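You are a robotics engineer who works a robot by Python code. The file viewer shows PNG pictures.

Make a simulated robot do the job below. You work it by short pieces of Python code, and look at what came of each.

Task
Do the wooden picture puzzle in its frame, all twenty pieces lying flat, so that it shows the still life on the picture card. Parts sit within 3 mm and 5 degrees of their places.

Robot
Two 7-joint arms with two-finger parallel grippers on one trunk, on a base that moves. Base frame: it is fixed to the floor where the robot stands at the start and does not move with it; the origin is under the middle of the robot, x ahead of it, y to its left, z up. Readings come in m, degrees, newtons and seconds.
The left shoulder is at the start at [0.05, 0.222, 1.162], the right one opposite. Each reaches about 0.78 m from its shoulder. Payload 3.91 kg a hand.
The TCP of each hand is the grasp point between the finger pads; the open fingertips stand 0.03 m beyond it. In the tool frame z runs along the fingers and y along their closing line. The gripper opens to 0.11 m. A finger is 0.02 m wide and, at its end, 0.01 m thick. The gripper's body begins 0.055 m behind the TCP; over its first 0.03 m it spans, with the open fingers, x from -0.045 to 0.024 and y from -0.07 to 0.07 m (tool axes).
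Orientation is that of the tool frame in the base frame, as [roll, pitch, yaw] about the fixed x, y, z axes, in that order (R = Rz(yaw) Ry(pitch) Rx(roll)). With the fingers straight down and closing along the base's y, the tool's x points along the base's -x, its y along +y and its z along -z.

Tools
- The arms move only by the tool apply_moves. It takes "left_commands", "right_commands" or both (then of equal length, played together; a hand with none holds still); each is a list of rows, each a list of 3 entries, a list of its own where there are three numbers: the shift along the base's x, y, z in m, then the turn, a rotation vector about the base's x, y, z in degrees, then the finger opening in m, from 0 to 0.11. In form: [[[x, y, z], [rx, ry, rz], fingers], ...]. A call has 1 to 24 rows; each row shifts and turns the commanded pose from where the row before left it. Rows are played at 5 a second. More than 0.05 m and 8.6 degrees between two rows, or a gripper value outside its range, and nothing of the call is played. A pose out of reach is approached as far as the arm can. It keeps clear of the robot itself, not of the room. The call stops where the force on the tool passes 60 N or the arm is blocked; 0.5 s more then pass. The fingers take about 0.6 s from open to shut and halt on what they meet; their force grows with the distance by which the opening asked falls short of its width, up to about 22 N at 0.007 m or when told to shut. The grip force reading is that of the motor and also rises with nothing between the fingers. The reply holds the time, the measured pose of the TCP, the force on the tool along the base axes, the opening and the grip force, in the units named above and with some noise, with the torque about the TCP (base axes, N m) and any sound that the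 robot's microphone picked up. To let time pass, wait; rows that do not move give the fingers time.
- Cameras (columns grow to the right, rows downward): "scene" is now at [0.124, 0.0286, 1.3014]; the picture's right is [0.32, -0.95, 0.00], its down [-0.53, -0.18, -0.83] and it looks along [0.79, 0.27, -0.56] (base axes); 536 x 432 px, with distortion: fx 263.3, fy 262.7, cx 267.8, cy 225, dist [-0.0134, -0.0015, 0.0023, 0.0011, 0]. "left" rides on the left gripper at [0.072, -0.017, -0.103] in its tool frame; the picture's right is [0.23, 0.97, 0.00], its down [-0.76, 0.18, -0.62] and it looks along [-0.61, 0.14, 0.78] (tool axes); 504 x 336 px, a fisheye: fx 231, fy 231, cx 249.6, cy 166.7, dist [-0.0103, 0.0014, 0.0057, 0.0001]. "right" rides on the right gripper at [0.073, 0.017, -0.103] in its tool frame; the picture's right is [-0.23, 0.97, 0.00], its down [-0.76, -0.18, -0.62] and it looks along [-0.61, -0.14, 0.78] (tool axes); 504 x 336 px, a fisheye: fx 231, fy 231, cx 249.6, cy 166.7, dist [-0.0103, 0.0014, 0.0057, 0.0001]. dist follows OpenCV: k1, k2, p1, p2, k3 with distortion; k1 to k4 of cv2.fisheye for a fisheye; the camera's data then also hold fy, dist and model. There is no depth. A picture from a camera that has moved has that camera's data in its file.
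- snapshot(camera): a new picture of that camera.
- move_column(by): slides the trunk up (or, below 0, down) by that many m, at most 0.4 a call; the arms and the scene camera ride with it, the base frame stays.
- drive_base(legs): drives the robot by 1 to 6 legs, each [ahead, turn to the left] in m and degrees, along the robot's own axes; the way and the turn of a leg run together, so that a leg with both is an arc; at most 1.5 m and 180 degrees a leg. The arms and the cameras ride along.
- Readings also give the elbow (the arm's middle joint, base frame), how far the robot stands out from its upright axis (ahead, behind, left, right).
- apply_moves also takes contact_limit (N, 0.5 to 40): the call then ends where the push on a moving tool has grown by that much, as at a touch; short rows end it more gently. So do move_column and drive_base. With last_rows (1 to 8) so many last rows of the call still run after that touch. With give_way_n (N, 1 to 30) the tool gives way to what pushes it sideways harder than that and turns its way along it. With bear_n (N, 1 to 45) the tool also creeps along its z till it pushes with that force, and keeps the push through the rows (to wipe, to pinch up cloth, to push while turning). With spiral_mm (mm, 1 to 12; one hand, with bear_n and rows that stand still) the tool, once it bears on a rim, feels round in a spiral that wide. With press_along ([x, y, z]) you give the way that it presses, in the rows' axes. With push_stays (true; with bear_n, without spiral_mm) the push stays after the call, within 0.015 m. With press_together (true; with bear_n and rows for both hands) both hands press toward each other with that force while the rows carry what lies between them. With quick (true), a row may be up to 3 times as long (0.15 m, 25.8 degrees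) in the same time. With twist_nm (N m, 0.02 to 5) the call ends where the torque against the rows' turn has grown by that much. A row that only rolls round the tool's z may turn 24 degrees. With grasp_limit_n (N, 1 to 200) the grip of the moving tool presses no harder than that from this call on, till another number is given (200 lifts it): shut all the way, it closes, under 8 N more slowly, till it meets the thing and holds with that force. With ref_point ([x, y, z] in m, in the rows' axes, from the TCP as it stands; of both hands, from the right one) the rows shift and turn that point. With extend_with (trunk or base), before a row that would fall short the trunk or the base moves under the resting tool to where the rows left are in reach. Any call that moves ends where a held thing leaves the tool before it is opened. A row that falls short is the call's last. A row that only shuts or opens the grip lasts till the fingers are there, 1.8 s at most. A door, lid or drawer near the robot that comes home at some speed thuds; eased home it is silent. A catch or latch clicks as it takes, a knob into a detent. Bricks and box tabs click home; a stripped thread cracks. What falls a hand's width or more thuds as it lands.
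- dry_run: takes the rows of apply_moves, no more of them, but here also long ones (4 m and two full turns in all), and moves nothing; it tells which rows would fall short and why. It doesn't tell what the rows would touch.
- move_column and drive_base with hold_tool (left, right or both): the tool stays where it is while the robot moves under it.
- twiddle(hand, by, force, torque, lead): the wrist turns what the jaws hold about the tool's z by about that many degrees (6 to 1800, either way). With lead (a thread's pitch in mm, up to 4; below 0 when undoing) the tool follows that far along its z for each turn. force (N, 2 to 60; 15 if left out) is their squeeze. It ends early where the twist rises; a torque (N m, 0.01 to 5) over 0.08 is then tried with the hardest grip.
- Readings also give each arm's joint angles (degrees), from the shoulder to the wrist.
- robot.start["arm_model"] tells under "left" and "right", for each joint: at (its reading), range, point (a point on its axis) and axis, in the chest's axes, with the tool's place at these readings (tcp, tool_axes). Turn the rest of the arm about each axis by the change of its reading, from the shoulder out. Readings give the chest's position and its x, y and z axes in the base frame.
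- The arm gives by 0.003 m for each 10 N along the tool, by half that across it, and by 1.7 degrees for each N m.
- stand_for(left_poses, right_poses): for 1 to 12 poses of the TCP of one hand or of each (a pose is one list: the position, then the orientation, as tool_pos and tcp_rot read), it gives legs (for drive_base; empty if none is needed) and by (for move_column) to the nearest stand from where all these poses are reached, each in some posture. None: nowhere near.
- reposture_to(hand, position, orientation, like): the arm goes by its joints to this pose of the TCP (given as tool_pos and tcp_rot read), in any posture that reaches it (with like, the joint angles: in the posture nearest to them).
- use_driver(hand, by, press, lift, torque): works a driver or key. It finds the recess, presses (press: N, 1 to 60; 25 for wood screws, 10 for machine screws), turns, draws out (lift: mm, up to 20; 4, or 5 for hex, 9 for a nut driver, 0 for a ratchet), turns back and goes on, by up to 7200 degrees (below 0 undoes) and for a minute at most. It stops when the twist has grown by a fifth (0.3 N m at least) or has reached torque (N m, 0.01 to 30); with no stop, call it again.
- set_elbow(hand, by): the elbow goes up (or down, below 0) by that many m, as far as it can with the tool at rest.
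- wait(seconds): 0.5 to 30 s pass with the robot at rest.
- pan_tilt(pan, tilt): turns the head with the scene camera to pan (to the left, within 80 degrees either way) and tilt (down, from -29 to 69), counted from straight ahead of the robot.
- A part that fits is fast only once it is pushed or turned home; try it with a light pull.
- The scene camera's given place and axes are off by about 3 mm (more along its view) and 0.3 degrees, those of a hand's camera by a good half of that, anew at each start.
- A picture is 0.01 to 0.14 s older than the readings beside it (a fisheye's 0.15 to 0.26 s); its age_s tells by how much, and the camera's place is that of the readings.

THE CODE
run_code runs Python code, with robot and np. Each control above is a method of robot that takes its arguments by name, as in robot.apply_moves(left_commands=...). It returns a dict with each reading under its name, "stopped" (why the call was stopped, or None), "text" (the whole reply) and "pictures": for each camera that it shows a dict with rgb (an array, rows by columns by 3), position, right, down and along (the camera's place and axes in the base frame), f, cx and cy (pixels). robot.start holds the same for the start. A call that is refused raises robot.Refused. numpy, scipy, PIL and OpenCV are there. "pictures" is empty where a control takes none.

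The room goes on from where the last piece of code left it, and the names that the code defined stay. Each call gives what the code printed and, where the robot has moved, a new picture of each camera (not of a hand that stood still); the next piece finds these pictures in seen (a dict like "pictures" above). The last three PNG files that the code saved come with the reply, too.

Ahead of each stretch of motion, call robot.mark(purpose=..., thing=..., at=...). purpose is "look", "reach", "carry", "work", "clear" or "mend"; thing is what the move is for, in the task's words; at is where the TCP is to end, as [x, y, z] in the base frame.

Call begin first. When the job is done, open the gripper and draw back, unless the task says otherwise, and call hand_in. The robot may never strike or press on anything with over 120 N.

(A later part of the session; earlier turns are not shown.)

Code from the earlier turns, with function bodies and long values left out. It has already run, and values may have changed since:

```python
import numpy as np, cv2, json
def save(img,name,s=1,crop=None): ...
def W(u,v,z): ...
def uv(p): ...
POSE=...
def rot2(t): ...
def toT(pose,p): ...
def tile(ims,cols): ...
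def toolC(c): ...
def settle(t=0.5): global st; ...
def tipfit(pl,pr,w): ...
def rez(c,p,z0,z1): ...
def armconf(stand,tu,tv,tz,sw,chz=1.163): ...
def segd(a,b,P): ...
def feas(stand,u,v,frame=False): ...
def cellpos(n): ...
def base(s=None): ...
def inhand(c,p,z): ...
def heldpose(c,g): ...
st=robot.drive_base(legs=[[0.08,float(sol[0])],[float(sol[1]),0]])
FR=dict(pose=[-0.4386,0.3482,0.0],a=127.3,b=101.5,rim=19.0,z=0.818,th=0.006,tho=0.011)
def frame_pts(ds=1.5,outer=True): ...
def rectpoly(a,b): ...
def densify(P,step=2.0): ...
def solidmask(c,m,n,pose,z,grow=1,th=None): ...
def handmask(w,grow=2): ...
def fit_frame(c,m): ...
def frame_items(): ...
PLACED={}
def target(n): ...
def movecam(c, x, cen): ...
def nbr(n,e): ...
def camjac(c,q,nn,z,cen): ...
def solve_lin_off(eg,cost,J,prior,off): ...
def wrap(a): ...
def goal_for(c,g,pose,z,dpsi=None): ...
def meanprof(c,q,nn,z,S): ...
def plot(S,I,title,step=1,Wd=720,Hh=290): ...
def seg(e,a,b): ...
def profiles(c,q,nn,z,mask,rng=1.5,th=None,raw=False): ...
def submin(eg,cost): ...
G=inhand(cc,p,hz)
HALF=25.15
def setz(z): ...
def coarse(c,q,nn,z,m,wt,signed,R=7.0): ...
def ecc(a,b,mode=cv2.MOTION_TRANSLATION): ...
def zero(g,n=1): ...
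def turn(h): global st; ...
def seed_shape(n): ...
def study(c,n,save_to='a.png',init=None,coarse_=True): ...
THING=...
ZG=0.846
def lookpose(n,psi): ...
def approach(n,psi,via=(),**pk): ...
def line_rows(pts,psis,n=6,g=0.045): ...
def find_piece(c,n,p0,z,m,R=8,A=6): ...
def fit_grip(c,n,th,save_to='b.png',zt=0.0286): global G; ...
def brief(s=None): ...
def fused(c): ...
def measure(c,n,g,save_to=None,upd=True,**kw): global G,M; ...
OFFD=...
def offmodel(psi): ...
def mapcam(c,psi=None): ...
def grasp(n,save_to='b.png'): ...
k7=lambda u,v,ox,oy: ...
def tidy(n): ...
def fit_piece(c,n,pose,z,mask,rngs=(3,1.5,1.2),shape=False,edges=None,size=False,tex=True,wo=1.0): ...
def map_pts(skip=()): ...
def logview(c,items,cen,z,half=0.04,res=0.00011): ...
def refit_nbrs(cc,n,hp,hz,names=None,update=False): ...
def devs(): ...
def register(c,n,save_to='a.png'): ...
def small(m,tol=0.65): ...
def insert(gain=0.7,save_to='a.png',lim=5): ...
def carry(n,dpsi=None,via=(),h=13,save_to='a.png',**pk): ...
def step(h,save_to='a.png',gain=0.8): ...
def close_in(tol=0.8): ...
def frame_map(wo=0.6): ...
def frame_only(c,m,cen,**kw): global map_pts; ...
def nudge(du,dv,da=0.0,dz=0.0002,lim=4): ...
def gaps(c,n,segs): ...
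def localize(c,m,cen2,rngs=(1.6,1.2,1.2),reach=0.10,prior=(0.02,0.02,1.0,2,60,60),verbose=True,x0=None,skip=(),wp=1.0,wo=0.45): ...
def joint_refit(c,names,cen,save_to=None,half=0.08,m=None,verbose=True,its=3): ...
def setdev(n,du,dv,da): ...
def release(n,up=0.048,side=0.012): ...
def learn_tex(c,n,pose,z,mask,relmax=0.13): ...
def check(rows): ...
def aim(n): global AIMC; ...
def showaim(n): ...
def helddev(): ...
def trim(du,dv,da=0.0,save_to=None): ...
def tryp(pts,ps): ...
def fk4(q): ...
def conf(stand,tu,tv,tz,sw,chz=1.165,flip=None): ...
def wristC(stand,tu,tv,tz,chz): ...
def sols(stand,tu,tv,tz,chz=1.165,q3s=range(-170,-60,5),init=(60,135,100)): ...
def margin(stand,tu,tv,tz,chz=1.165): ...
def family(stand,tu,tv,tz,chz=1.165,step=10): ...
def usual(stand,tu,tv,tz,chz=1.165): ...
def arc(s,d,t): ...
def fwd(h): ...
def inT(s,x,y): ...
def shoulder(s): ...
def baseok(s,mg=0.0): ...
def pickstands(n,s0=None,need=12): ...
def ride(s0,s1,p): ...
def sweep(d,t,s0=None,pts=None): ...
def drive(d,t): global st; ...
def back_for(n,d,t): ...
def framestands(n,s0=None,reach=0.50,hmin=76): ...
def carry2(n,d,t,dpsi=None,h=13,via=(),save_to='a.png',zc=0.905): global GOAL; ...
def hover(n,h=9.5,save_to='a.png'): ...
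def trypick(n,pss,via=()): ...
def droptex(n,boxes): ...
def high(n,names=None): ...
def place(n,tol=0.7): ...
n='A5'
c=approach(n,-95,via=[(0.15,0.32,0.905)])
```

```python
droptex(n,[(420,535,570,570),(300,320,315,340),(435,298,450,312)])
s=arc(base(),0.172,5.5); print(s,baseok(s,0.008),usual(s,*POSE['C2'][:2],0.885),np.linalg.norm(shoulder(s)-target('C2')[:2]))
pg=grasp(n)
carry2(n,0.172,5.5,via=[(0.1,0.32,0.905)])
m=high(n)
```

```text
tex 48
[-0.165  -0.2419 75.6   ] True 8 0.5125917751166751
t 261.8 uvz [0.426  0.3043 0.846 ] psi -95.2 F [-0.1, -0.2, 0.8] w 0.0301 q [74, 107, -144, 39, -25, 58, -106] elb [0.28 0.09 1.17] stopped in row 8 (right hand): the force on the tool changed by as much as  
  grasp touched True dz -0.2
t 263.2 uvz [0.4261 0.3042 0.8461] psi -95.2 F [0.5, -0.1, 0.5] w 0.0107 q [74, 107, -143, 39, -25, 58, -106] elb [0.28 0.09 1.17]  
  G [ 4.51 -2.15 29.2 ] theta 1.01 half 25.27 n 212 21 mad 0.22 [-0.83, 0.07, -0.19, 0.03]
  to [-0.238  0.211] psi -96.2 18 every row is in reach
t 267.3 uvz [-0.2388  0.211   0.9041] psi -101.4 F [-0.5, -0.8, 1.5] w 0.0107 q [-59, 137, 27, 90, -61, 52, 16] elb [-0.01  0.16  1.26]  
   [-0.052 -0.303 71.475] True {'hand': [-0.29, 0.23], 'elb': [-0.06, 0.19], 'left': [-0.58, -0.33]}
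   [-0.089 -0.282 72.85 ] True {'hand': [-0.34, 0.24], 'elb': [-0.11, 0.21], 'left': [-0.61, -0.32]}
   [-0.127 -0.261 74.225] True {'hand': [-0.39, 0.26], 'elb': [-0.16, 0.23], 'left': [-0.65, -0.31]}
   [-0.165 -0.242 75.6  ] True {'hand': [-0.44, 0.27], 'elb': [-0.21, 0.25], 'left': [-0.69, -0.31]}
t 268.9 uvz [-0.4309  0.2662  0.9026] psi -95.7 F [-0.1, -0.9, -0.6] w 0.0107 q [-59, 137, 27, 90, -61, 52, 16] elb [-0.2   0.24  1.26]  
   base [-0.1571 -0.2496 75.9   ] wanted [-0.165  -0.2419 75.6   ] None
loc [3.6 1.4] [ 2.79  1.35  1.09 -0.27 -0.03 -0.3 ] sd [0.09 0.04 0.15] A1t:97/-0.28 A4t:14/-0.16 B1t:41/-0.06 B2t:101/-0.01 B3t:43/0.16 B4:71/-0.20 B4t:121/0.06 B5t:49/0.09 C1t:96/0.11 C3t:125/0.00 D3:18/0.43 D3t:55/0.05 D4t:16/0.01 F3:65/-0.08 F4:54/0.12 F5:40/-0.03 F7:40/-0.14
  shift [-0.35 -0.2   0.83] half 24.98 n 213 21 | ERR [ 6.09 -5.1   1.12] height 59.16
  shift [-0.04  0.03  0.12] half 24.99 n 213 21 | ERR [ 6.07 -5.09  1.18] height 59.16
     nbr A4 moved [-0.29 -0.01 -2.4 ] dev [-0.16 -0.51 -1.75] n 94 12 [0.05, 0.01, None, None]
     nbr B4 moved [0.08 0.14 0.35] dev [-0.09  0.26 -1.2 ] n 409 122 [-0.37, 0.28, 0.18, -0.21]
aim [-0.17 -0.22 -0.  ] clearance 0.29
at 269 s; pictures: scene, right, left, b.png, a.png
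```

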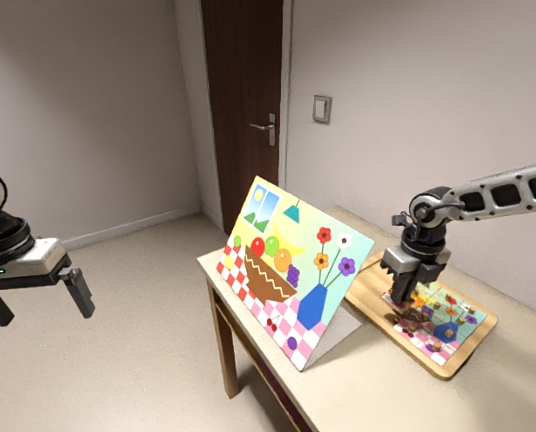

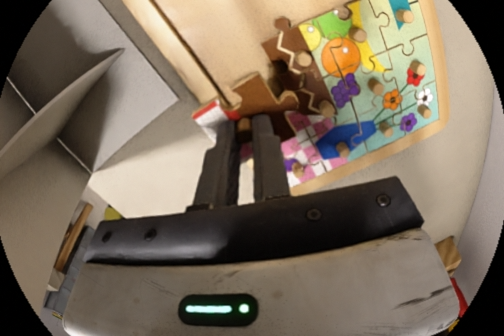

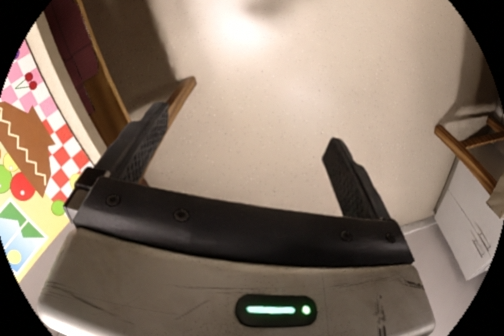

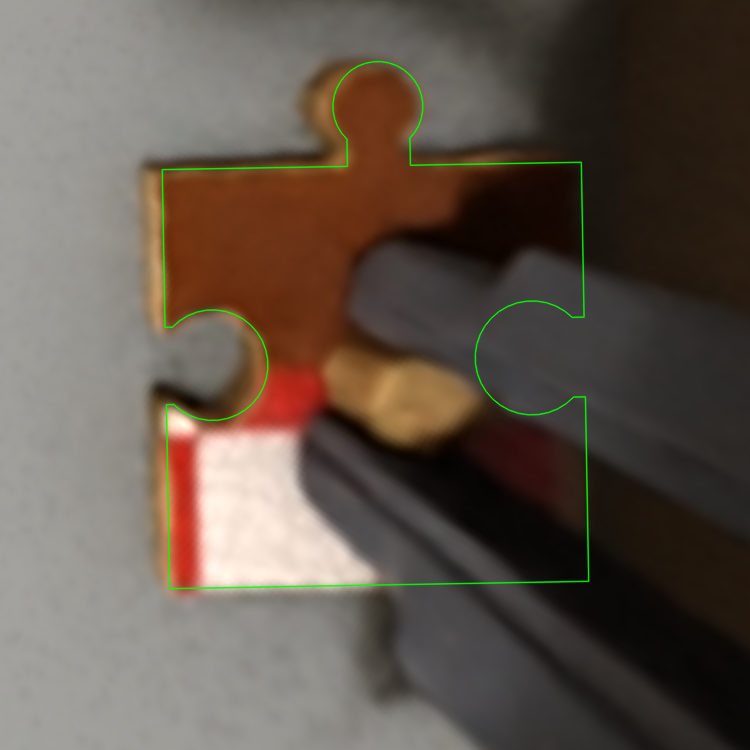

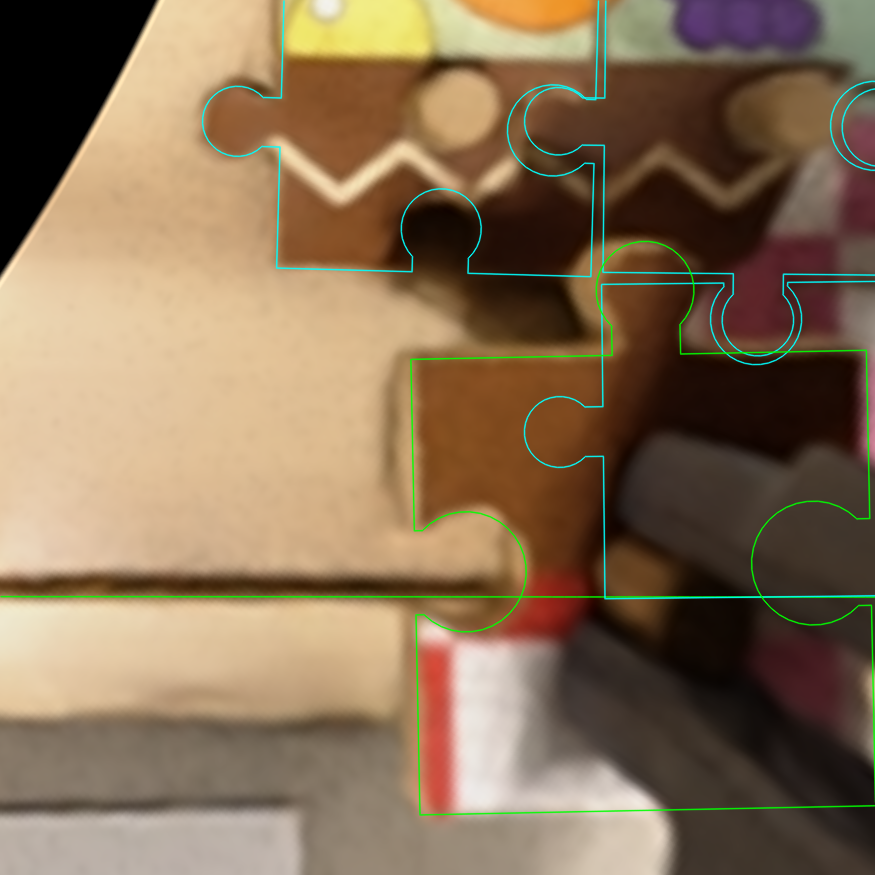

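```python
setdev('B4',-0.13,0.18,-1.4)
goal,psi=goal_for(M['cc'],G,aim(n),FR['z']-0.003)
rows=line_rows([goal],[psi],n=12,g=0.0); print(robot.dry_run(right_commands=rows)['text'])
print(np.round(family(base(),*uv(goal),goal[2],step=10)[4:34],2))
```

```text
every row is in reach
[[ -40.      0.     36.17   40.04  -27.57   82.25   61.75   -0.16    0.2     0.99]
 [ -40.      1.    216.18  139.96  152.42   82.25  -46.18   -0.16    0.2     0.99]
 [ -30.      0.     40.97   45.47  -38.46   82.25   61.75   -0.15    0.22    1.01]
 [ -30.      1.    220.98  134.53  141.53   82.25  -50.98   -0.15    0.22    1.01]
 [ -20.      0.     47.76   50.07  -51.12   82.25   61.75   -0.15    0.24    1.04]
 [ -20.      1.    227.77  129.93  128.87   82.25  -57.77   -0.15    0.24    1.04]
 [ -10.      0.     56.67   53.46  -65.76   82.25   61.75   -0.15    0.25    1.07]
 [ -10.      1.   -123.32  126.54  114.23   82.26  -57.32   -0.15    0.25    1.07]
 [   0.      0.     67.35   55.26  -82.08   82.25   61.75   -0.16    0.26    1.1 ]
 [   0.      1.   -112.64  124.74   97.91   82.26  -46.64   -0.16    0.26    1.1 ]
 [  10.      0.     78.71   55.19  -99.04   82.24   47.96   -0.16    0.26    1.13]
 [  10.      1.   -101.28  124.8    80.95   82.26  -35.28   -0.16    0.26    1.13]
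 [  20.      0.     89.29   53.28 -115.27   82.24   31.73   -0.18    0.26    1.15]
 [  20.      1.    -90.7   126.72   64.72   82.26  -24.7    -0.18    0.26    1.15]
 [  30.      0.     98.07   49.79 -129.78   82.24   17.22   -0.19    0.26    1.18]
 [  30.      1.    -81.93  130.21   50.21   82.26  -15.93   -0.19    0.26    1.18]
 [  40.      0.    104.71   45.12 -142.31   82.24    4.69   -0.21    0.25    1.21]
 [  40.      1.    -75.28  134.88   37.69   82.26   -9.28   -0.21    0.25    1.21]
 [  50.      0.    109.39   39.65 -153.1    82.24   -6.1    -0.23    0.24    1.23]
 [  50.      1.    -70.61  140.35   26.9    82.26   -4.61   -0.23    0.24    1.23]
 [  60.      0.    112.43   33.65 -162.55   82.24  -15.55   -0.25    0.22    1.24]
 [  60.      1.    -67.56  146.34   17.45   82.26   -1.56   -0.25    0.22    1.24]
 [  70.      0.    114.14   27.35 -171.05   82.24  -24.05   -0.27    0.2     1.26]
 [  70.      1.    -65.85  152.64    8.95   82.26   -5.64   -0.27    0.2     1.26]
 [  80.      0.    114.76   20.91 -178.93   82.25  -31.93   -0.29    0.18    1.26]
 [  80.      1.    -65.23  159.09    1.07   82.26  -12.09   -0.29    0.18    1.26]
 [  90.      0.    114.44   14.45  173.54   82.25  -26.54   -0.31    0.16    1.27]
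 [  90.      1.    -65.55  165.55   -6.46   82.26  -18.55   -0.31    0.16    1.27]
 [ 100.      0.    113.28    8.08  166.14   82.25  -19.14   -0.33    0.14    1.26]
 [ 100.      1.    -66.72  171.92  -13.86   82.26  -24.92   -0.33    0.14    1.26]]
at 269 s; pictures: scene
```

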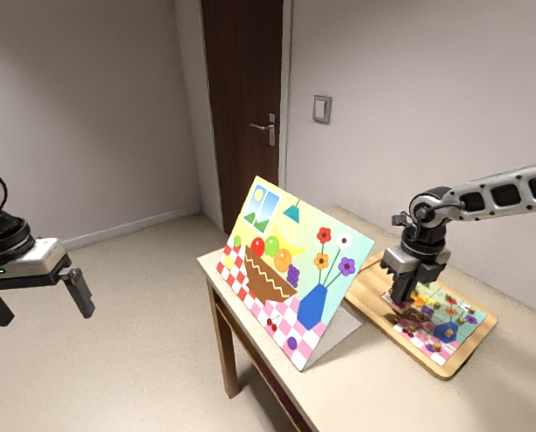

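```python
def column(by):
    global st
    st=robot.move_column(by=by); brief(); print('   chest',st['chest position'])
column(-0.032)
m=high(n)
m=hover(n); print('  dev',helddev()); refit_nbrs(m['cc'],n,m['p'],m['hz'])
save(logview(m['cc'],frame_items()[:1]+[(a,b,FR['z'],(0,255,255)) for a,b in PLACED.items()]+[(n,m['p'],m['hz'])],np.array(target(n)[:2])+[0.0,0.0],FR['z'],half=0.05,res=0.00012),'b.png')
```

```text
t 270.0 uvz [-0.4327  0.2664  0.8713] psi -95.7 F [-0.4, -0.7, -1.1] w 0.0107 q [-60, 137, 27, 90, -61, 52, 15] elb [-0.2   0.24  1.23]  
   chest [0.1971, 0.4362, 1.1328]
loc [5.1 1.7] [ 4.05  1.8   1.31 -0.04 -0.16 -0.26] sd [0.1  0.04 0.13] A1t:91/-0.28 A4t:28/-0.05 B1t:38/-0.06 B2t:101/-0.01 B3t:30/0.23 B4:57/0.06 B4t:113/0.04 B5t:49/0.16 C1t:97/0.13 C3t:127/0.03 D3:18/0.47 D3t:53/-0.01 D4t:23/-0.07 F3:60/-0.06 F4:24/0.05 F5:29/-0.15 F7:40/0.06
  shift [ 0.46 -0.03 -1.21] half 25.24 n 212 21 | ERR [ 6.05 -4.63  0.02] height 27.77
  shift [0.   0.01 0.02] half 25.24 n 212 21 | ERR [ 6.03 -4.63  0.03] height 27.79
     nbr A4 moved [ 0.05 -0.53 -0.4 ] dev [ 0.18 -1.03  0.25] n 138 31 [0.06, -0.09, None, None]
     nbr B4 moved [-0.01  0.1   0.29] dev [-0.14  0.28 -1.11] n 394 123 [-0.36, 0.18, 0.6, -0.31]
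aim [-0.14 -0.2  -0.02] clearance 0.30
t 271.9 uvz [-0.4376  0.2713  0.8538] psi -95.6 F [-1.1, 0.2, 0.2] w 0.0107 q [-63, 138, 27, 86, -61, 50, 14] elb [-0.21  0.24  1.22]  
  reading-goal [1.1 0.3 0.9]
loc [4.1 1.4] [ 3.74  1.37  0.27 -0.12 -0.05 -0.2 ] sd [0.1  0.04 0.13] A1t:56/-0.20 A4t:29/-0.06 B1t:38/-0.09 B2t:99/-0.10 B3t:11/-0.32 B4:48/0.46 B4t:114/0.05 B5t:48/0.08 C1t:97/-0.03 C3t:126/0.03 D3:36/0.10 D3t:51/0.09 D4t:22/-0.04 F3:61/-0.11 F4:19/-0.38 F5:24/-0.14 F7:45/-0.01
  shift [0.08 0.11 0.21] half 25.38 n 212 21 | ERR [ 0.58 -0.43  0.15] height 9.31
  dev [ 0.45 -0.63  0.13]
     nbr A4 moved [ 0.13 -0.33 -0.68] dev [ 0.26 -0.83 -0.03] n 134 32 [0.22, -0.06, None, -0.01]
     nbr B4 moved [0.1  0.12 0.3 ] dev [-0.03  0.3  -1.1 ] n 347 124 [-0.09, 0.12, 0.69, None]
at 272 s; pictures: scene, right, left, a.png, b.png
```

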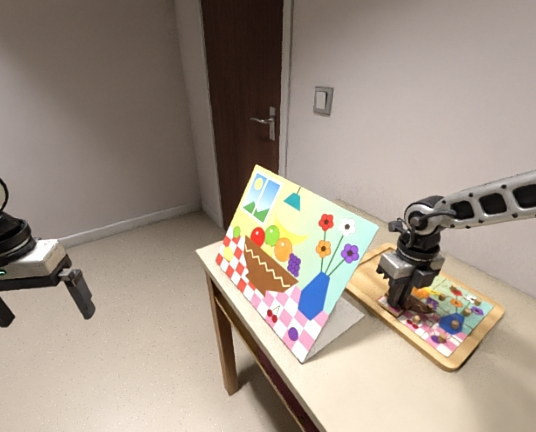

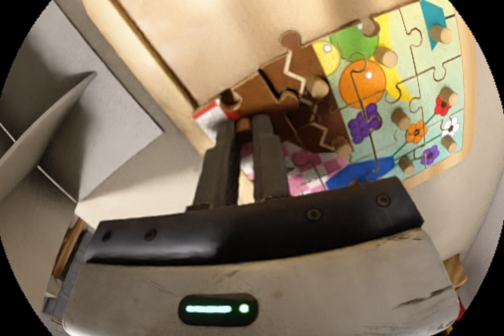

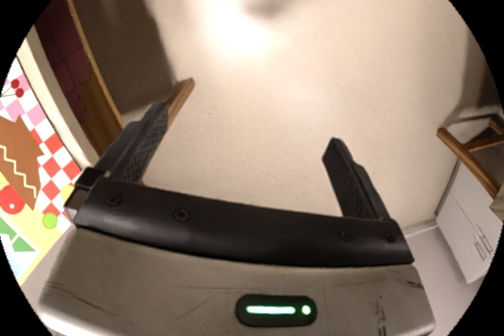

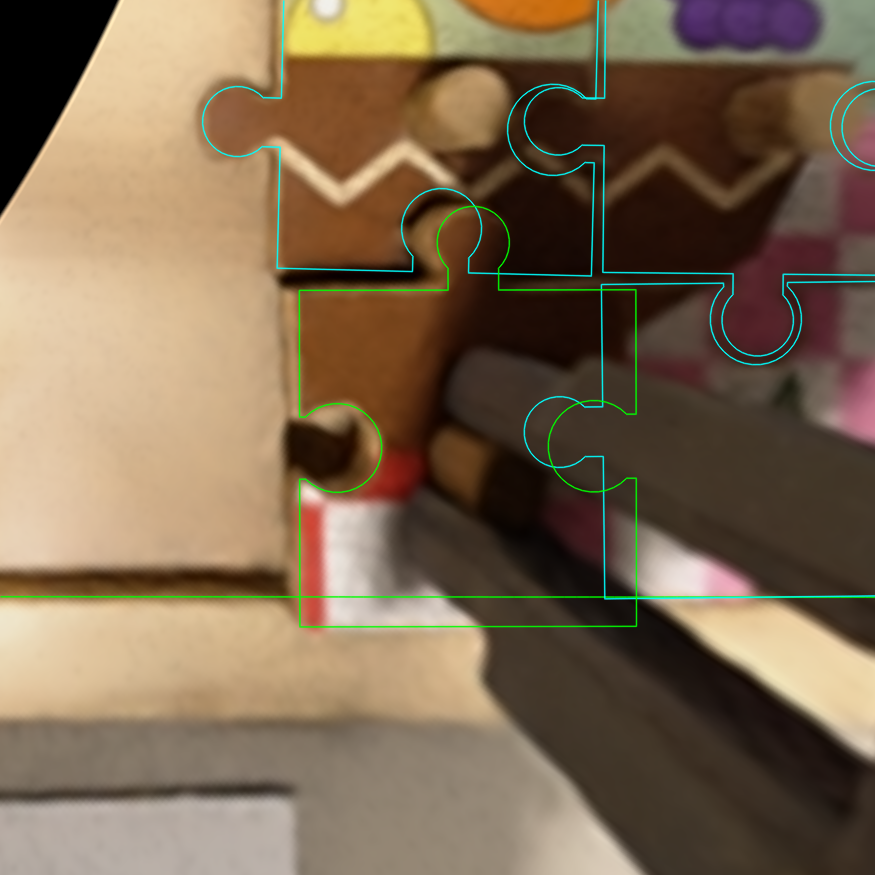

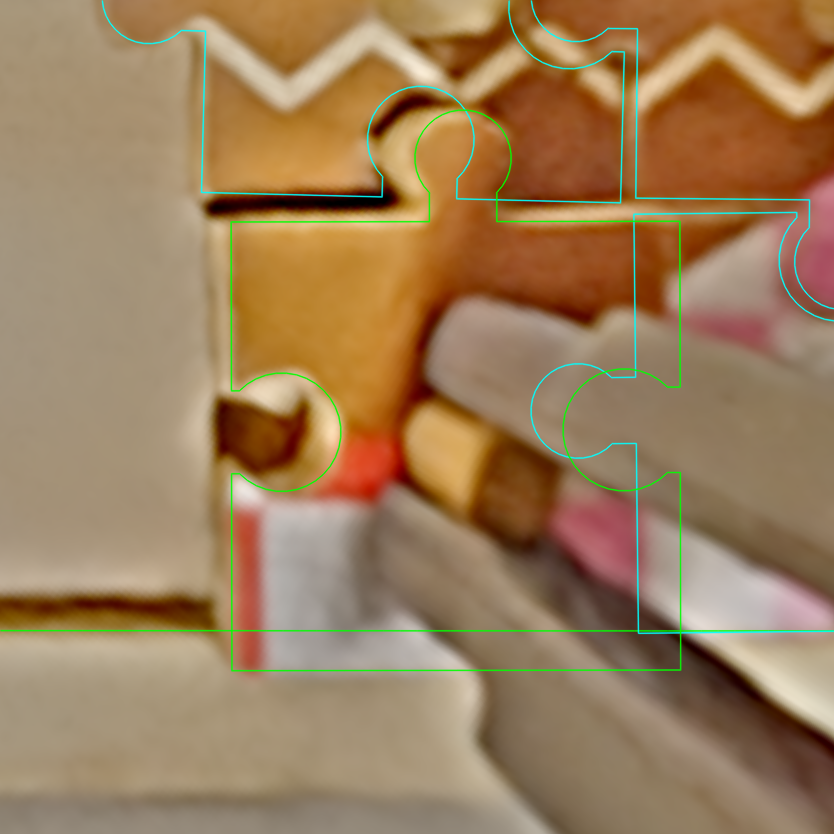

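```python
setdev('B4',-0.08,0.25,-1.2); setdev('A4',0.18,-0.55,0.35); showaim(n)
m=insert(0.8); print('  dev',helddev()); refit_nbrs(m['cc'],n,m['p'],m['hz'])
```

```text
aim [-0.09 -0.14 -0.02] clearance 0.34
t 274.3 uvz [-0.4372  0.2691  0.8505] psi -95.6 F [0.8, -0.2, 1.0] w 0.0107 q [-64, 138, 27, 86, -61, 50, 14] elb [-0.21  0.24  1.22] stopped in row 7 (right hand): the force on the tool changed by as much as  
  sank 3.4 of 9.3
loc [3.7 2. ] [ 3.3   1.99  0.14 -0.16 -0.14 -0.2 ] sd [0.11 0.04 0.13] A1t:51/-0.37 A4t:30/0.06 B1t:37/-0.10 B2t:91/-0.03 B4:39/0.69 B4t:111/0.06 B5t:49/0.10 C1t:96/-0.09 C3t:124/0.04 D3:36/-0.04 D3t:53/0.14 D4t:18/0.00 F3:60/-0.19 F4:19/-0.28 F5:22/-0.33 F7:45/-0.04
  shift [ 0.32  0.11 -0.86] half 25.53 n 212 21 | ERR [ 0.7  -0.49 -0.74] height 5.22
  F [-0.5, -0.1, -0.5] blocked True
  dev [ 0.61 -0.63 -0.76]
     nbr A4 moved [ 0.06 -0.13 -0.68] dev [ 0.24 -0.68 -0.33] n 134 33 [0.52, -0.05, None, 0.27]
     nbr B4 moved [-0.02 -0.1  -0.15] dev [-0.1   0.15 -1.35] n 340 123 [-0.33, -0.08, 0.68, None]
at 275 s; pictures: scene, right, a.png
```

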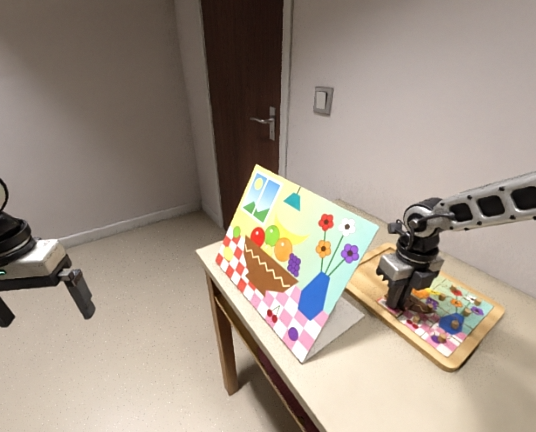

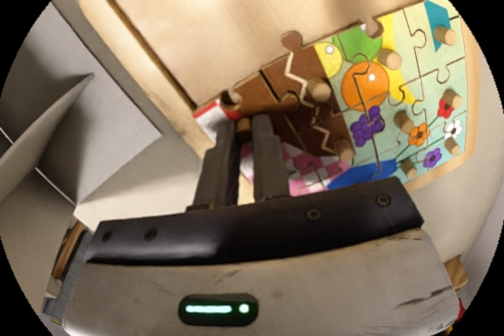

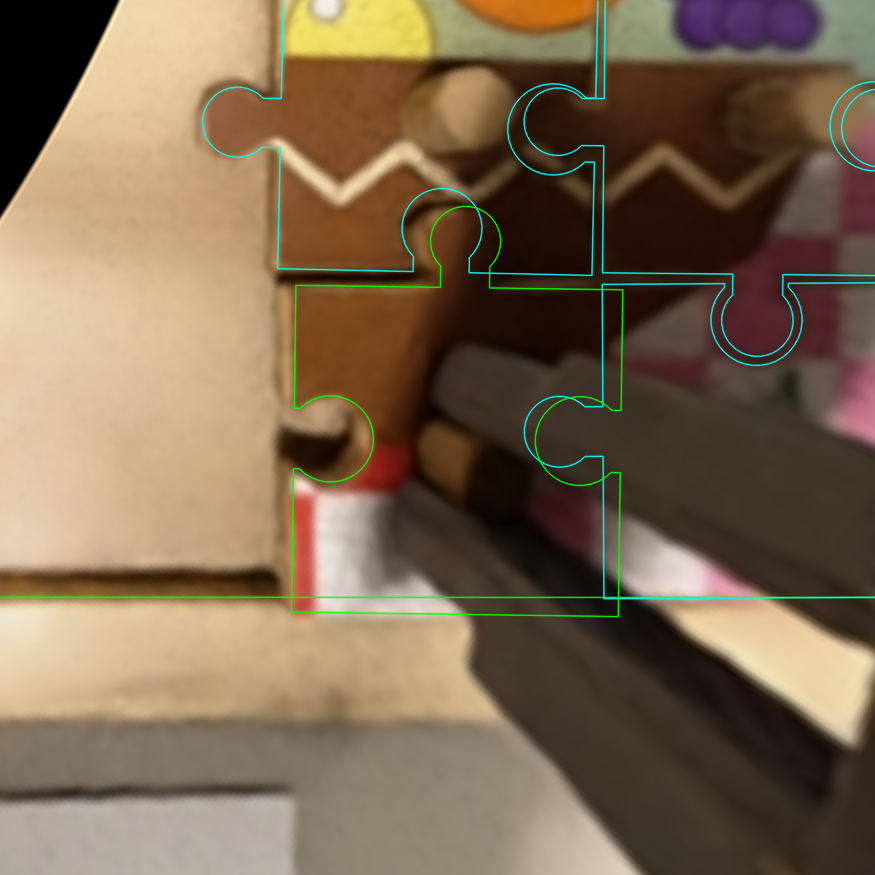

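```python
cc=m['cc']; pp,ii=fit_piece(cc,n,m['p'],m['hz'],handmask(0.011,1),size=False,rngs=(1.2,1.0)); print(np.round((np.array(pp)-target(n))*[1e3,1e3,1],2),ii['per'])
save(logview(cc,frame_items()[:1]+[(a,b,FR['z'],(0,255,255)) for a,b in PLACED.items()]+[(n,pp,m['hz'])],np.array(target(n)[:2])+[0.0,0.0],FR['z'],half=0.045,res=0.0001),'b.png')
save(logview(cc,[],np.array(target(n)[:2])+[0.0,0.0],FR['z'],half=0.045,res=0.0001),'c.png')
```

```text
[ 0.24 -0.42 -0.64] [-0.05, 0.11, 0.07, 0.58]
at 275 s; pictures: b.png, c.png
```

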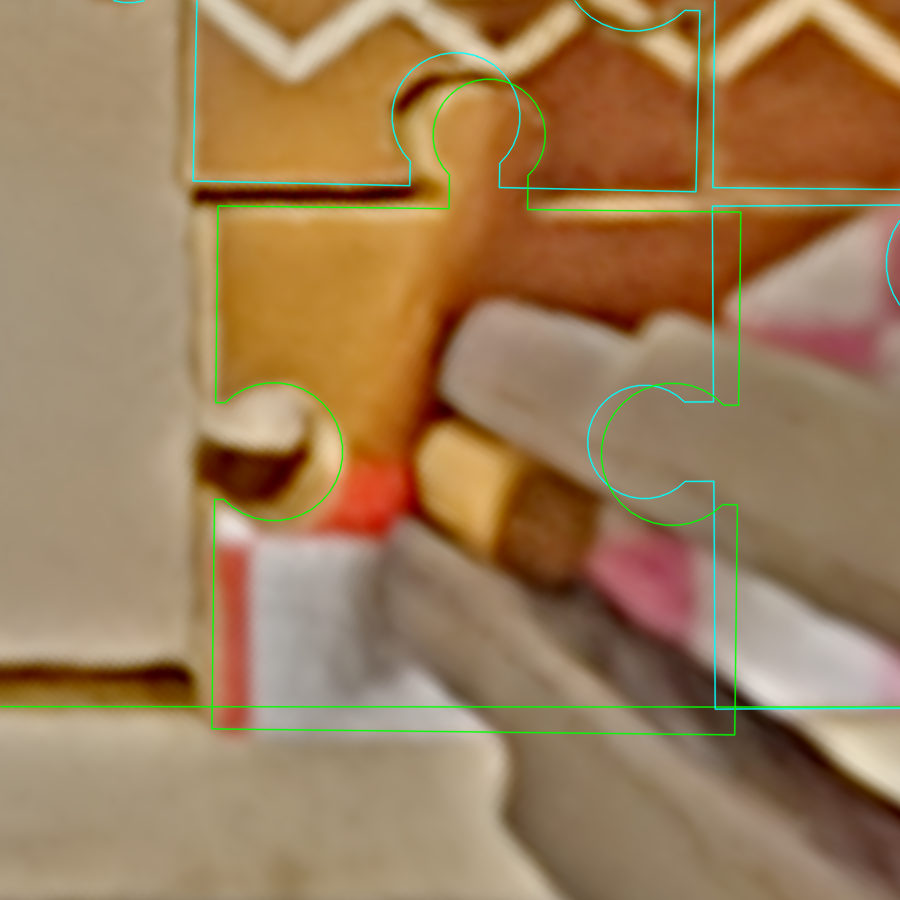

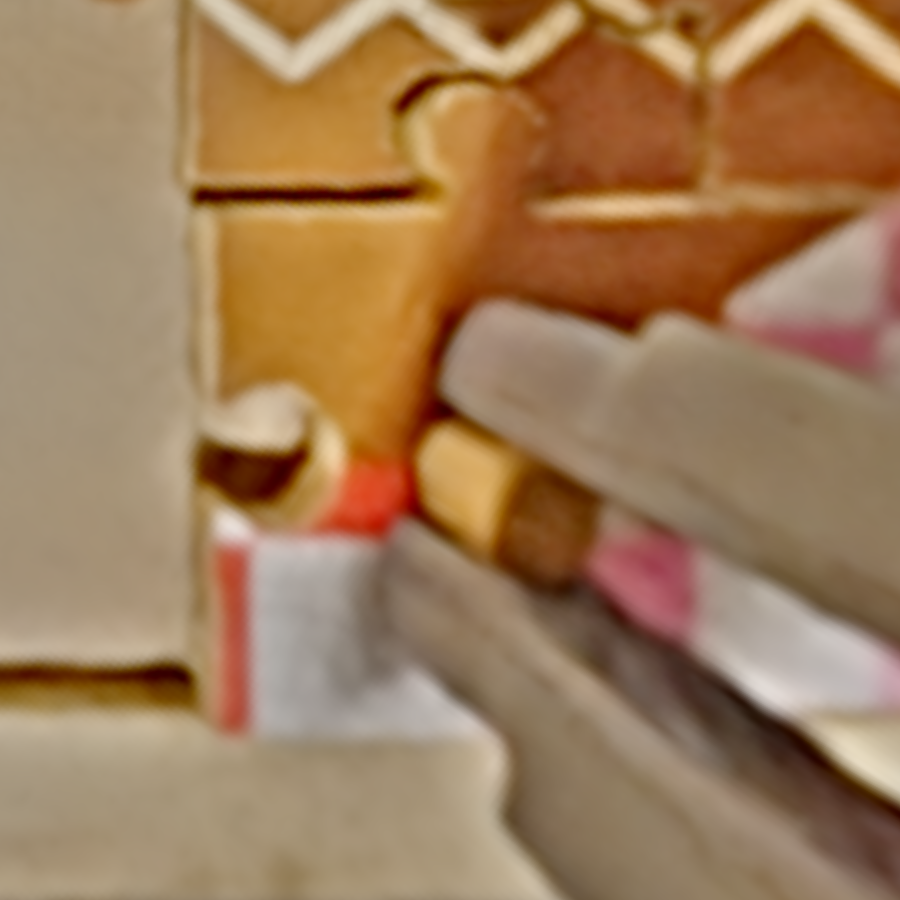

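```python
t=np.array(target(n)[:2]); cu=(uv(cc['position'])-t)*1e3; cz=(cc['position'][2]-FR['z'])*1e3; print(cu,cz)
for h in (5.2,6.2):
    f=lambda x,y:cu+(np.array([x*0.1-45,45-y*0.1])-cu)*(cz-h)/cz
    print(h,'top',f(300,217),f(620,218),'bottom',f(300,738),f(440,738),'left',f(219,280),f(218,650))
S=np.arange(-6,6,0.1); ims=[]
for e,a,b in [(1,10,22),(1,-20,-10),(3,-20,-8),(2,-22,-9),(2,12,22)]:
    R=rot2(90*e); ys=np.arange(a,b,0.3); q=toT([t[0],t[1],0],np.stack([np.full_like(ys,HALF),ys],-1)@R.T); nn=np.tile(R@[1,0],(len(ys),1))
    I,tt=meanprof(cc,q,nn,FR['z']+0.006,S); ims.append(plot(S,I*230/I.max(),'edge %d %d tan %.2f'%(e,a,tt),1))
save(tile(ims,2),'b.png')
```

```text
[-59.162   39.5383] 137.1493594556842
5.2 top [-16.6744  23.9157] [14.1123 23.8195] bottom [-16.6744 -26.209 ] [ -3.2052 -26.209 ] left [-24.4673  17.8545] [-24.5635 -17.7426]
6.2 top [-16.9964  24.0341] [13.557  23.9386] bottom [-16.9964 -25.7107] [ -3.6293 -25.7107] left [-24.7302  18.0189] [-24.8257 -17.3085]
at 275 s; pictures: b.png
```

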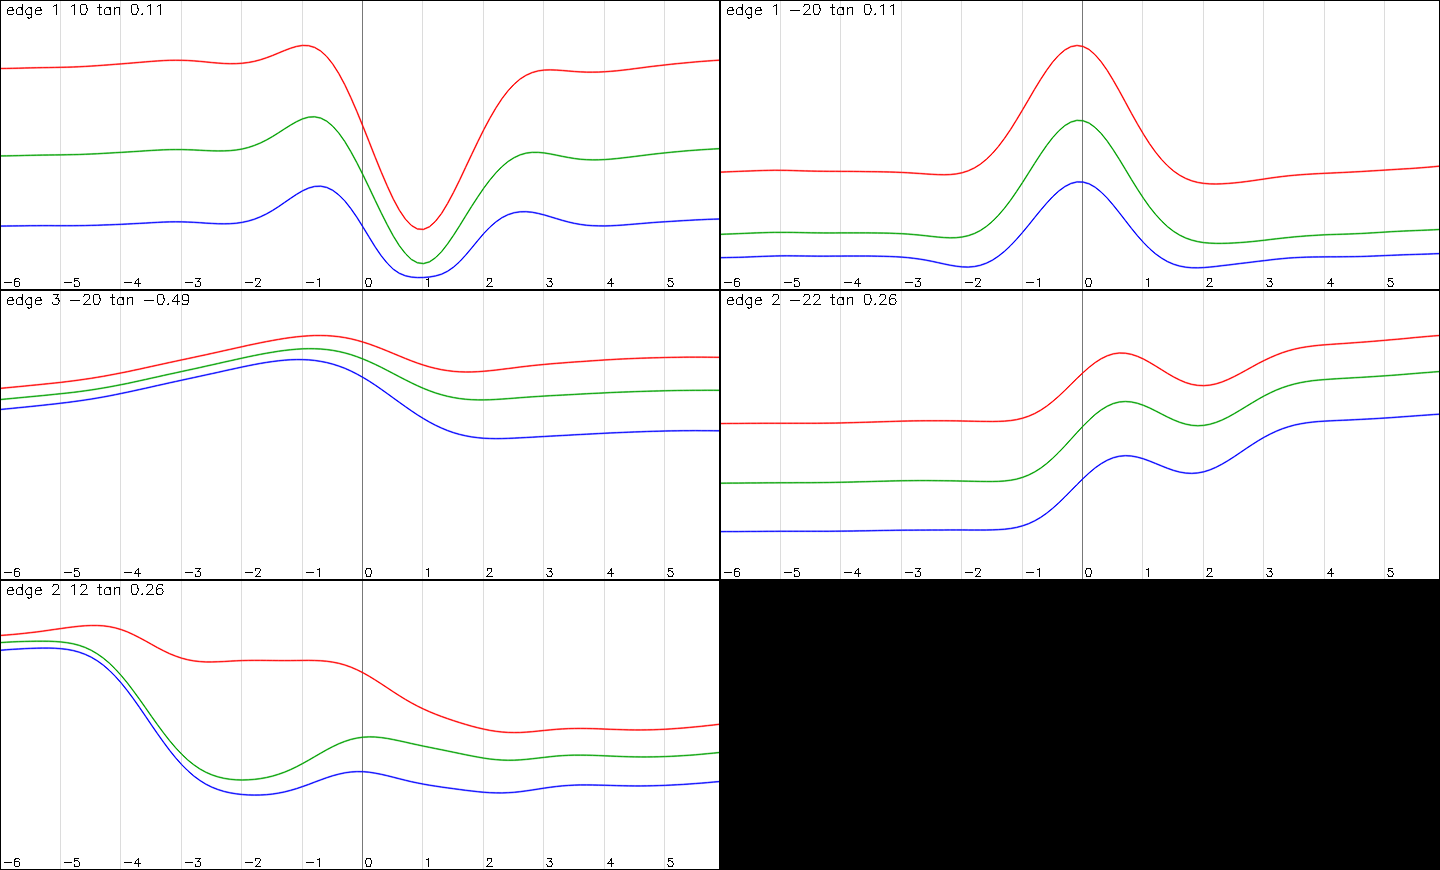

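```python
def setheld(du,dv,da,h=None):
    global G
    n=M['n']; t=target(n); p=[t[0]+du*1e-3,t[1]+dv*1e-3,t[2]+da]; M['p']=p
    if h is not None: M['hz']=FR['z']+h*1e-3; M['h']=h
    G=inhand(M['cc'],p,M['hz']); G['name']=n
setheld(0.45,-0.6,0.0)
m=insert(1.0); print('  dev',helddev()); refit_nbrs(m['cc'],n,m['p'],m['hz'])
```

```text
t 276.7 uvz [-0.437   0.2699  0.8429] psi -95.6 F [0.5, 0.0, 0.4] w 0.0107 q [-65, 139, 27, 86, -61, 49, 14] elb [-0.22  0.24  1.21] stopped in row 7 (right hand): the force on the tool changed by as much as  
  sank 7.6 of 5.2
loc [3.7 3. ] [ 2.74  2.72  0.84 -0.19 -0.05 -0.15] sd [0.11 0.04 0.13] A1t:33/-0.39 A4t:28/-0.14 B1t:35/-0.17 B2t:88/-0.04 B4:36/0.62 B4t:107/0.02 B5t:53/0.12 C1t:95/-0.02 C3t:123/0.01 D3:36/0.02 D3t:52/0.09 D4t:21/-0.01 F3:60/-0.10 F4:19/-0.09 F5:18/-0.33 F7:45/-0.42
  shift [ 0.06 -0.09 -0.94] half 25.45 n 212 21 | ERR [ 0.66  0.27 -0.99] height -0.66
  F [0.0, -0.7, 0.2] blocked False
  dev [ 0.57  0.13 -1.01]
     nbr A4 moved [ 0.02  0.35 -0.36] dev [ 0.2  -0.2  -0.01] n 117 33 [None, 0.08, None, 0.28]
     nbr B4 moved [0.03 0.07 0.37] dev [-0.05  0.32 -0.83] n 338 122 [-0.31, 0.01, 0.66, None]
at 277 s; pictures: scene, right, a.png
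```

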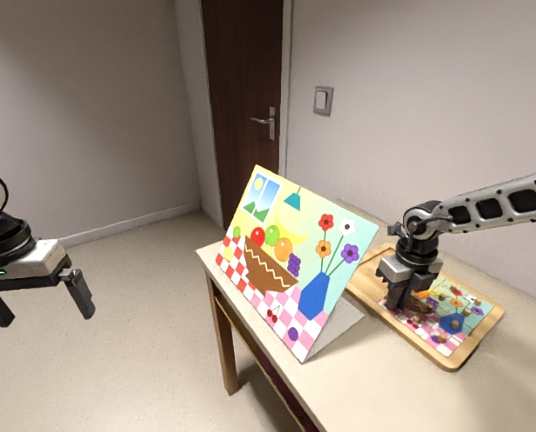

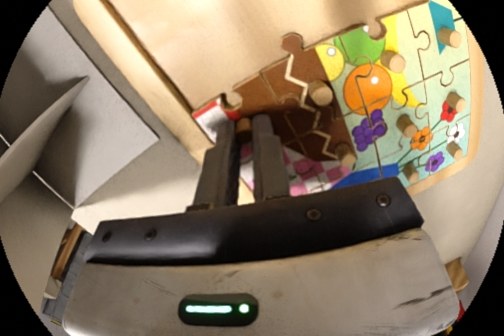

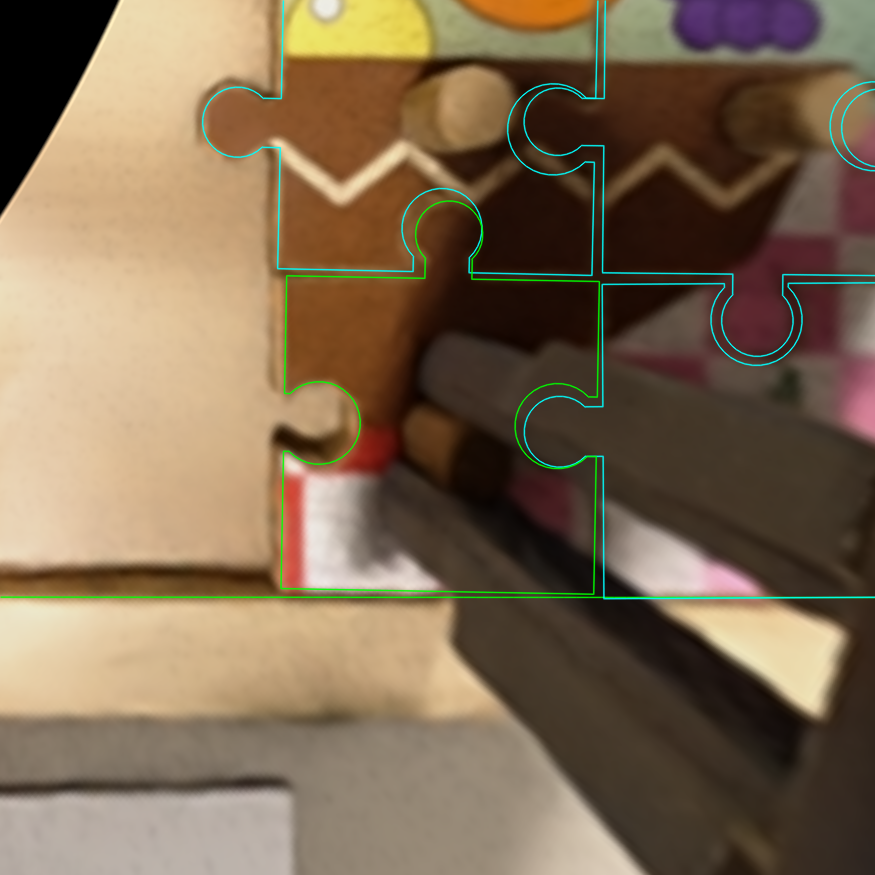

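```python
c=release(n); keepP=dict(PLACED); cc=register(c,n); print({b:v for b,v in devs().items()})
print([(round(a),np.round(b,1).tolist()) for a,b in OFFD])
```

```text
t 279.5 uvz [-0.4276  0.2711  0.8915] psi -95.8 F [0.5, -0.3, 0.5] w 0.0502 q [-56, 136, 25, 90, -61, 54, 15] elb [-0.19  0.24  1.24]  
loc [3.5 1.7] [ 3.49  1.72  0.37 -0.23 -0.03 -0.07] sd [0.15 0.09 0.21] A1t:44/-0.45 A4t:45/-0.15 A5:35/0.07 A5t:47/0.04 B1t:41/0.04 B2t:102/-0.05 B3t:43/-0.43 B4:36/0.36 B4t:120/0.05 B5t:49/0.21 C1t:97/-0.02 C3t:75/0.00 D3:18/0.28 D3t:54/0.13 D4t:9/-0.30 F3:50/-0.07 F4:42/-0.19 F5:38/-0.06 F7:74/0.02
  dev {'A4': [0.67, -0.43, -0.6], 'C3': [0.5, -0.26, -0.95], 'B4': [-0.01, 0.26, -0.87], 'A5': [0.15, 0.27, -0.27]}
{'B3': [0.35, -0.6, -0.1], 'A4': [0.67, -0.43, -0.6], 'A1': [0.3, -0.6, 0.3], 'C3': [0.5, -0.26, -0.95], 'B2': [0.15, -0.03, -0.39], 'B1': [0.5, 0.1, -0.45], 'C1': [0.72, 0.0, 0.1], 'B4': [-0.01, 0.26, -0.87], 'B5': [0.9, 0.2, -0.1], 'D3': [0.55, 0.1, -0.35], 'D4': [0.22, 0.2, 0.1], 'A5': [0.15, 0.27, -0.27]}
[(-35, [0.2, 1.3, 0.0]), (-35, [1.1, 3.0, 0.6]), (-35, [0.7, 3.0, 0.2]), (-171, [3.9, 0.0, -0.2]), (-172, [4.4, -0.4, 0.6]), (-172, [4.5, -0.5, 0.2]), (-92, [4.1, 1.4, 0.7]), (-217, [1.8, -2.6, -0.3]), (-52, [1.1, 1.1, 0.1]), (-119, [4.1, -0.6, 0.3]), (-116, [4.5, -1.9, -0.2]), (-50, [2.6, 1.9, 0.9]), (40, [0.3, -2.6, -0.9]), (31, [-0.1, -1.0, 0.3]), (-14, [1.1, 0.2, 0.1]), (-96, [3.7, 1.4, 0.3])]
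at 280 s; pictures: scene, right, a.png
```

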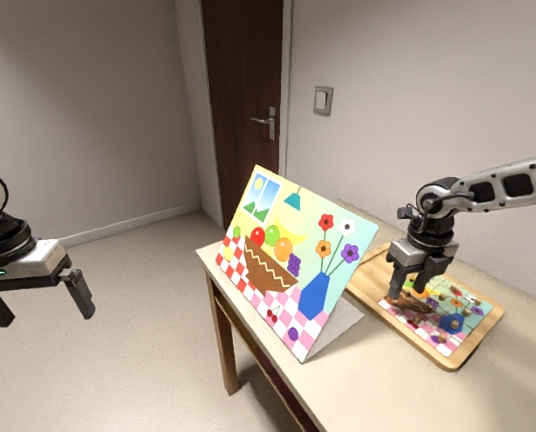

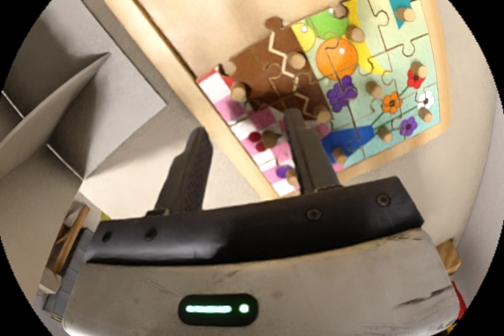

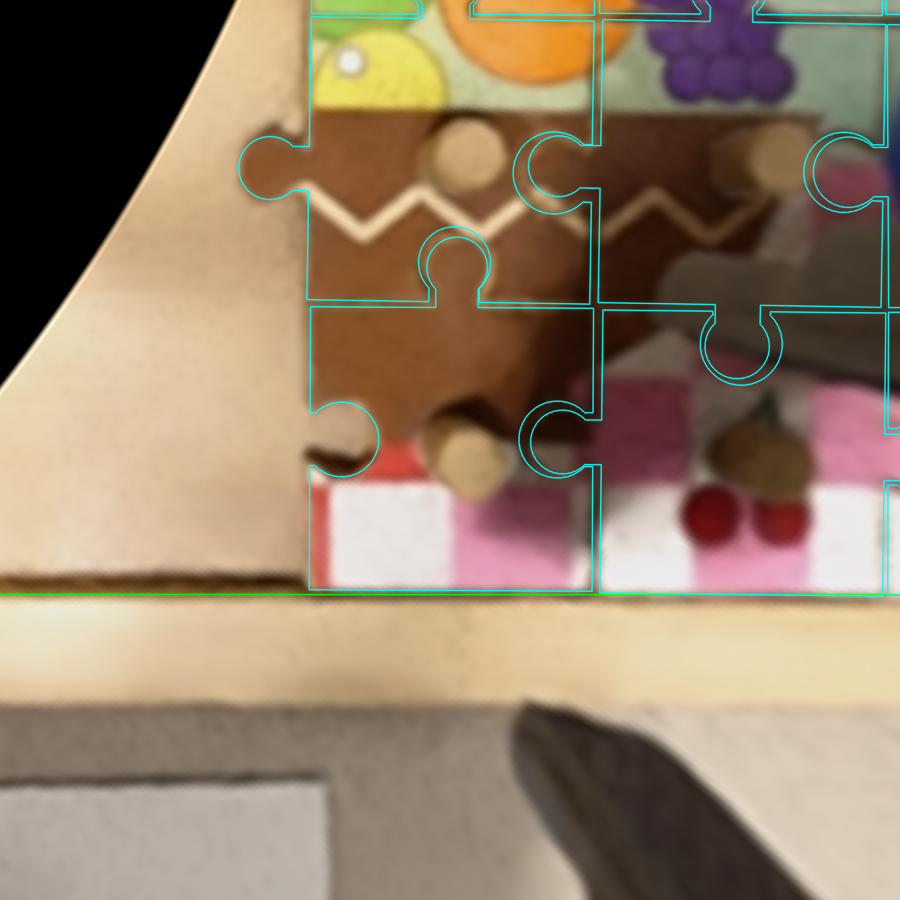

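```python
setdev('A4',0.35,-0.4,0.0); setdev('C3',0.4,-0.15,-0.7); setdev('A5',0.25,0.15,-0.3)
n='C2'
robot.mark(purpose="reach",thing=THING[n],at=W(POSE[n][0],POSE[n][1],ZG))
column(0.032)
via=[(-0.12,0.38,0.915),(0.1,0.3,0.905)]
trypick(n,(-150,-165),via)
```

```text
t 281.1 uvz [-0.4268  0.272   0.9222] psi -95.7 F [0.1, -0.3, 0.3] w 0.0502 q [-56, 136, 26, 90, -61, 54, 15] elb [-0.19  0.24  1.27]  
   chest [0.198, 0.436, 1.1652]
-150 18 every row is in reach
-165 18 every row is in reach
at 281 s; pictures: scene, right, left
```

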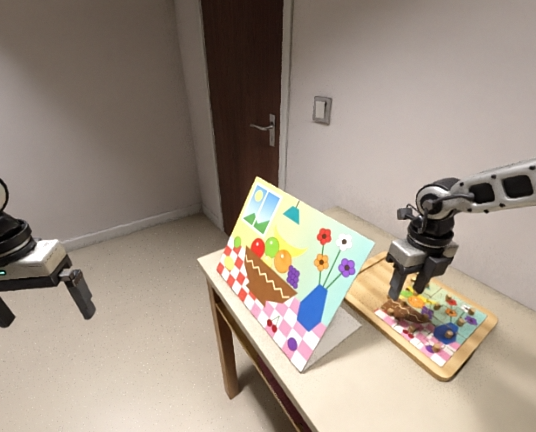

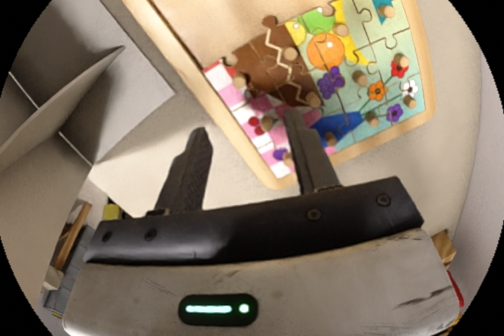

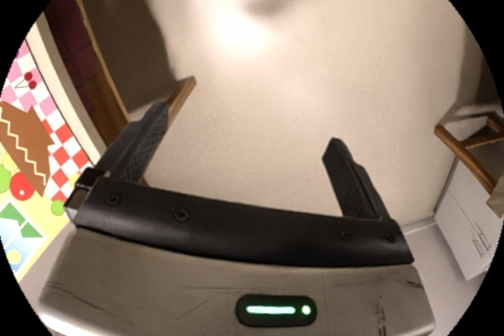

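```python
c=approach(n,-155,via=via); p,z=study(c,n,'b.png')
```

```text
t 285.2 uvz [0.1404 0.1212 0.8823] psi -155.0 F [-0.1, -0.6, -0.5] w 0.0446 q [35, 147, -133, 126, -43, 10, -32] elb [0.11 0.07 1.35]  
  study C2 [  0.1374   0.1391 176.1858] z 0.8174 n 293 mad 0.16 [-0.02, 0.05, -0.01, 0.05] tex 116 {0: [-2.2, 6.4, 6.4], 1: [-2.3, 6.6, 6.0], 2: [1.3, 6.8, 5.7], 3: [-0.2, 7.3, 5.6]}
     mate 0 B4 [-1.9  5.6  6.9]
at 286 s; pictures: scene, right, b.png
```

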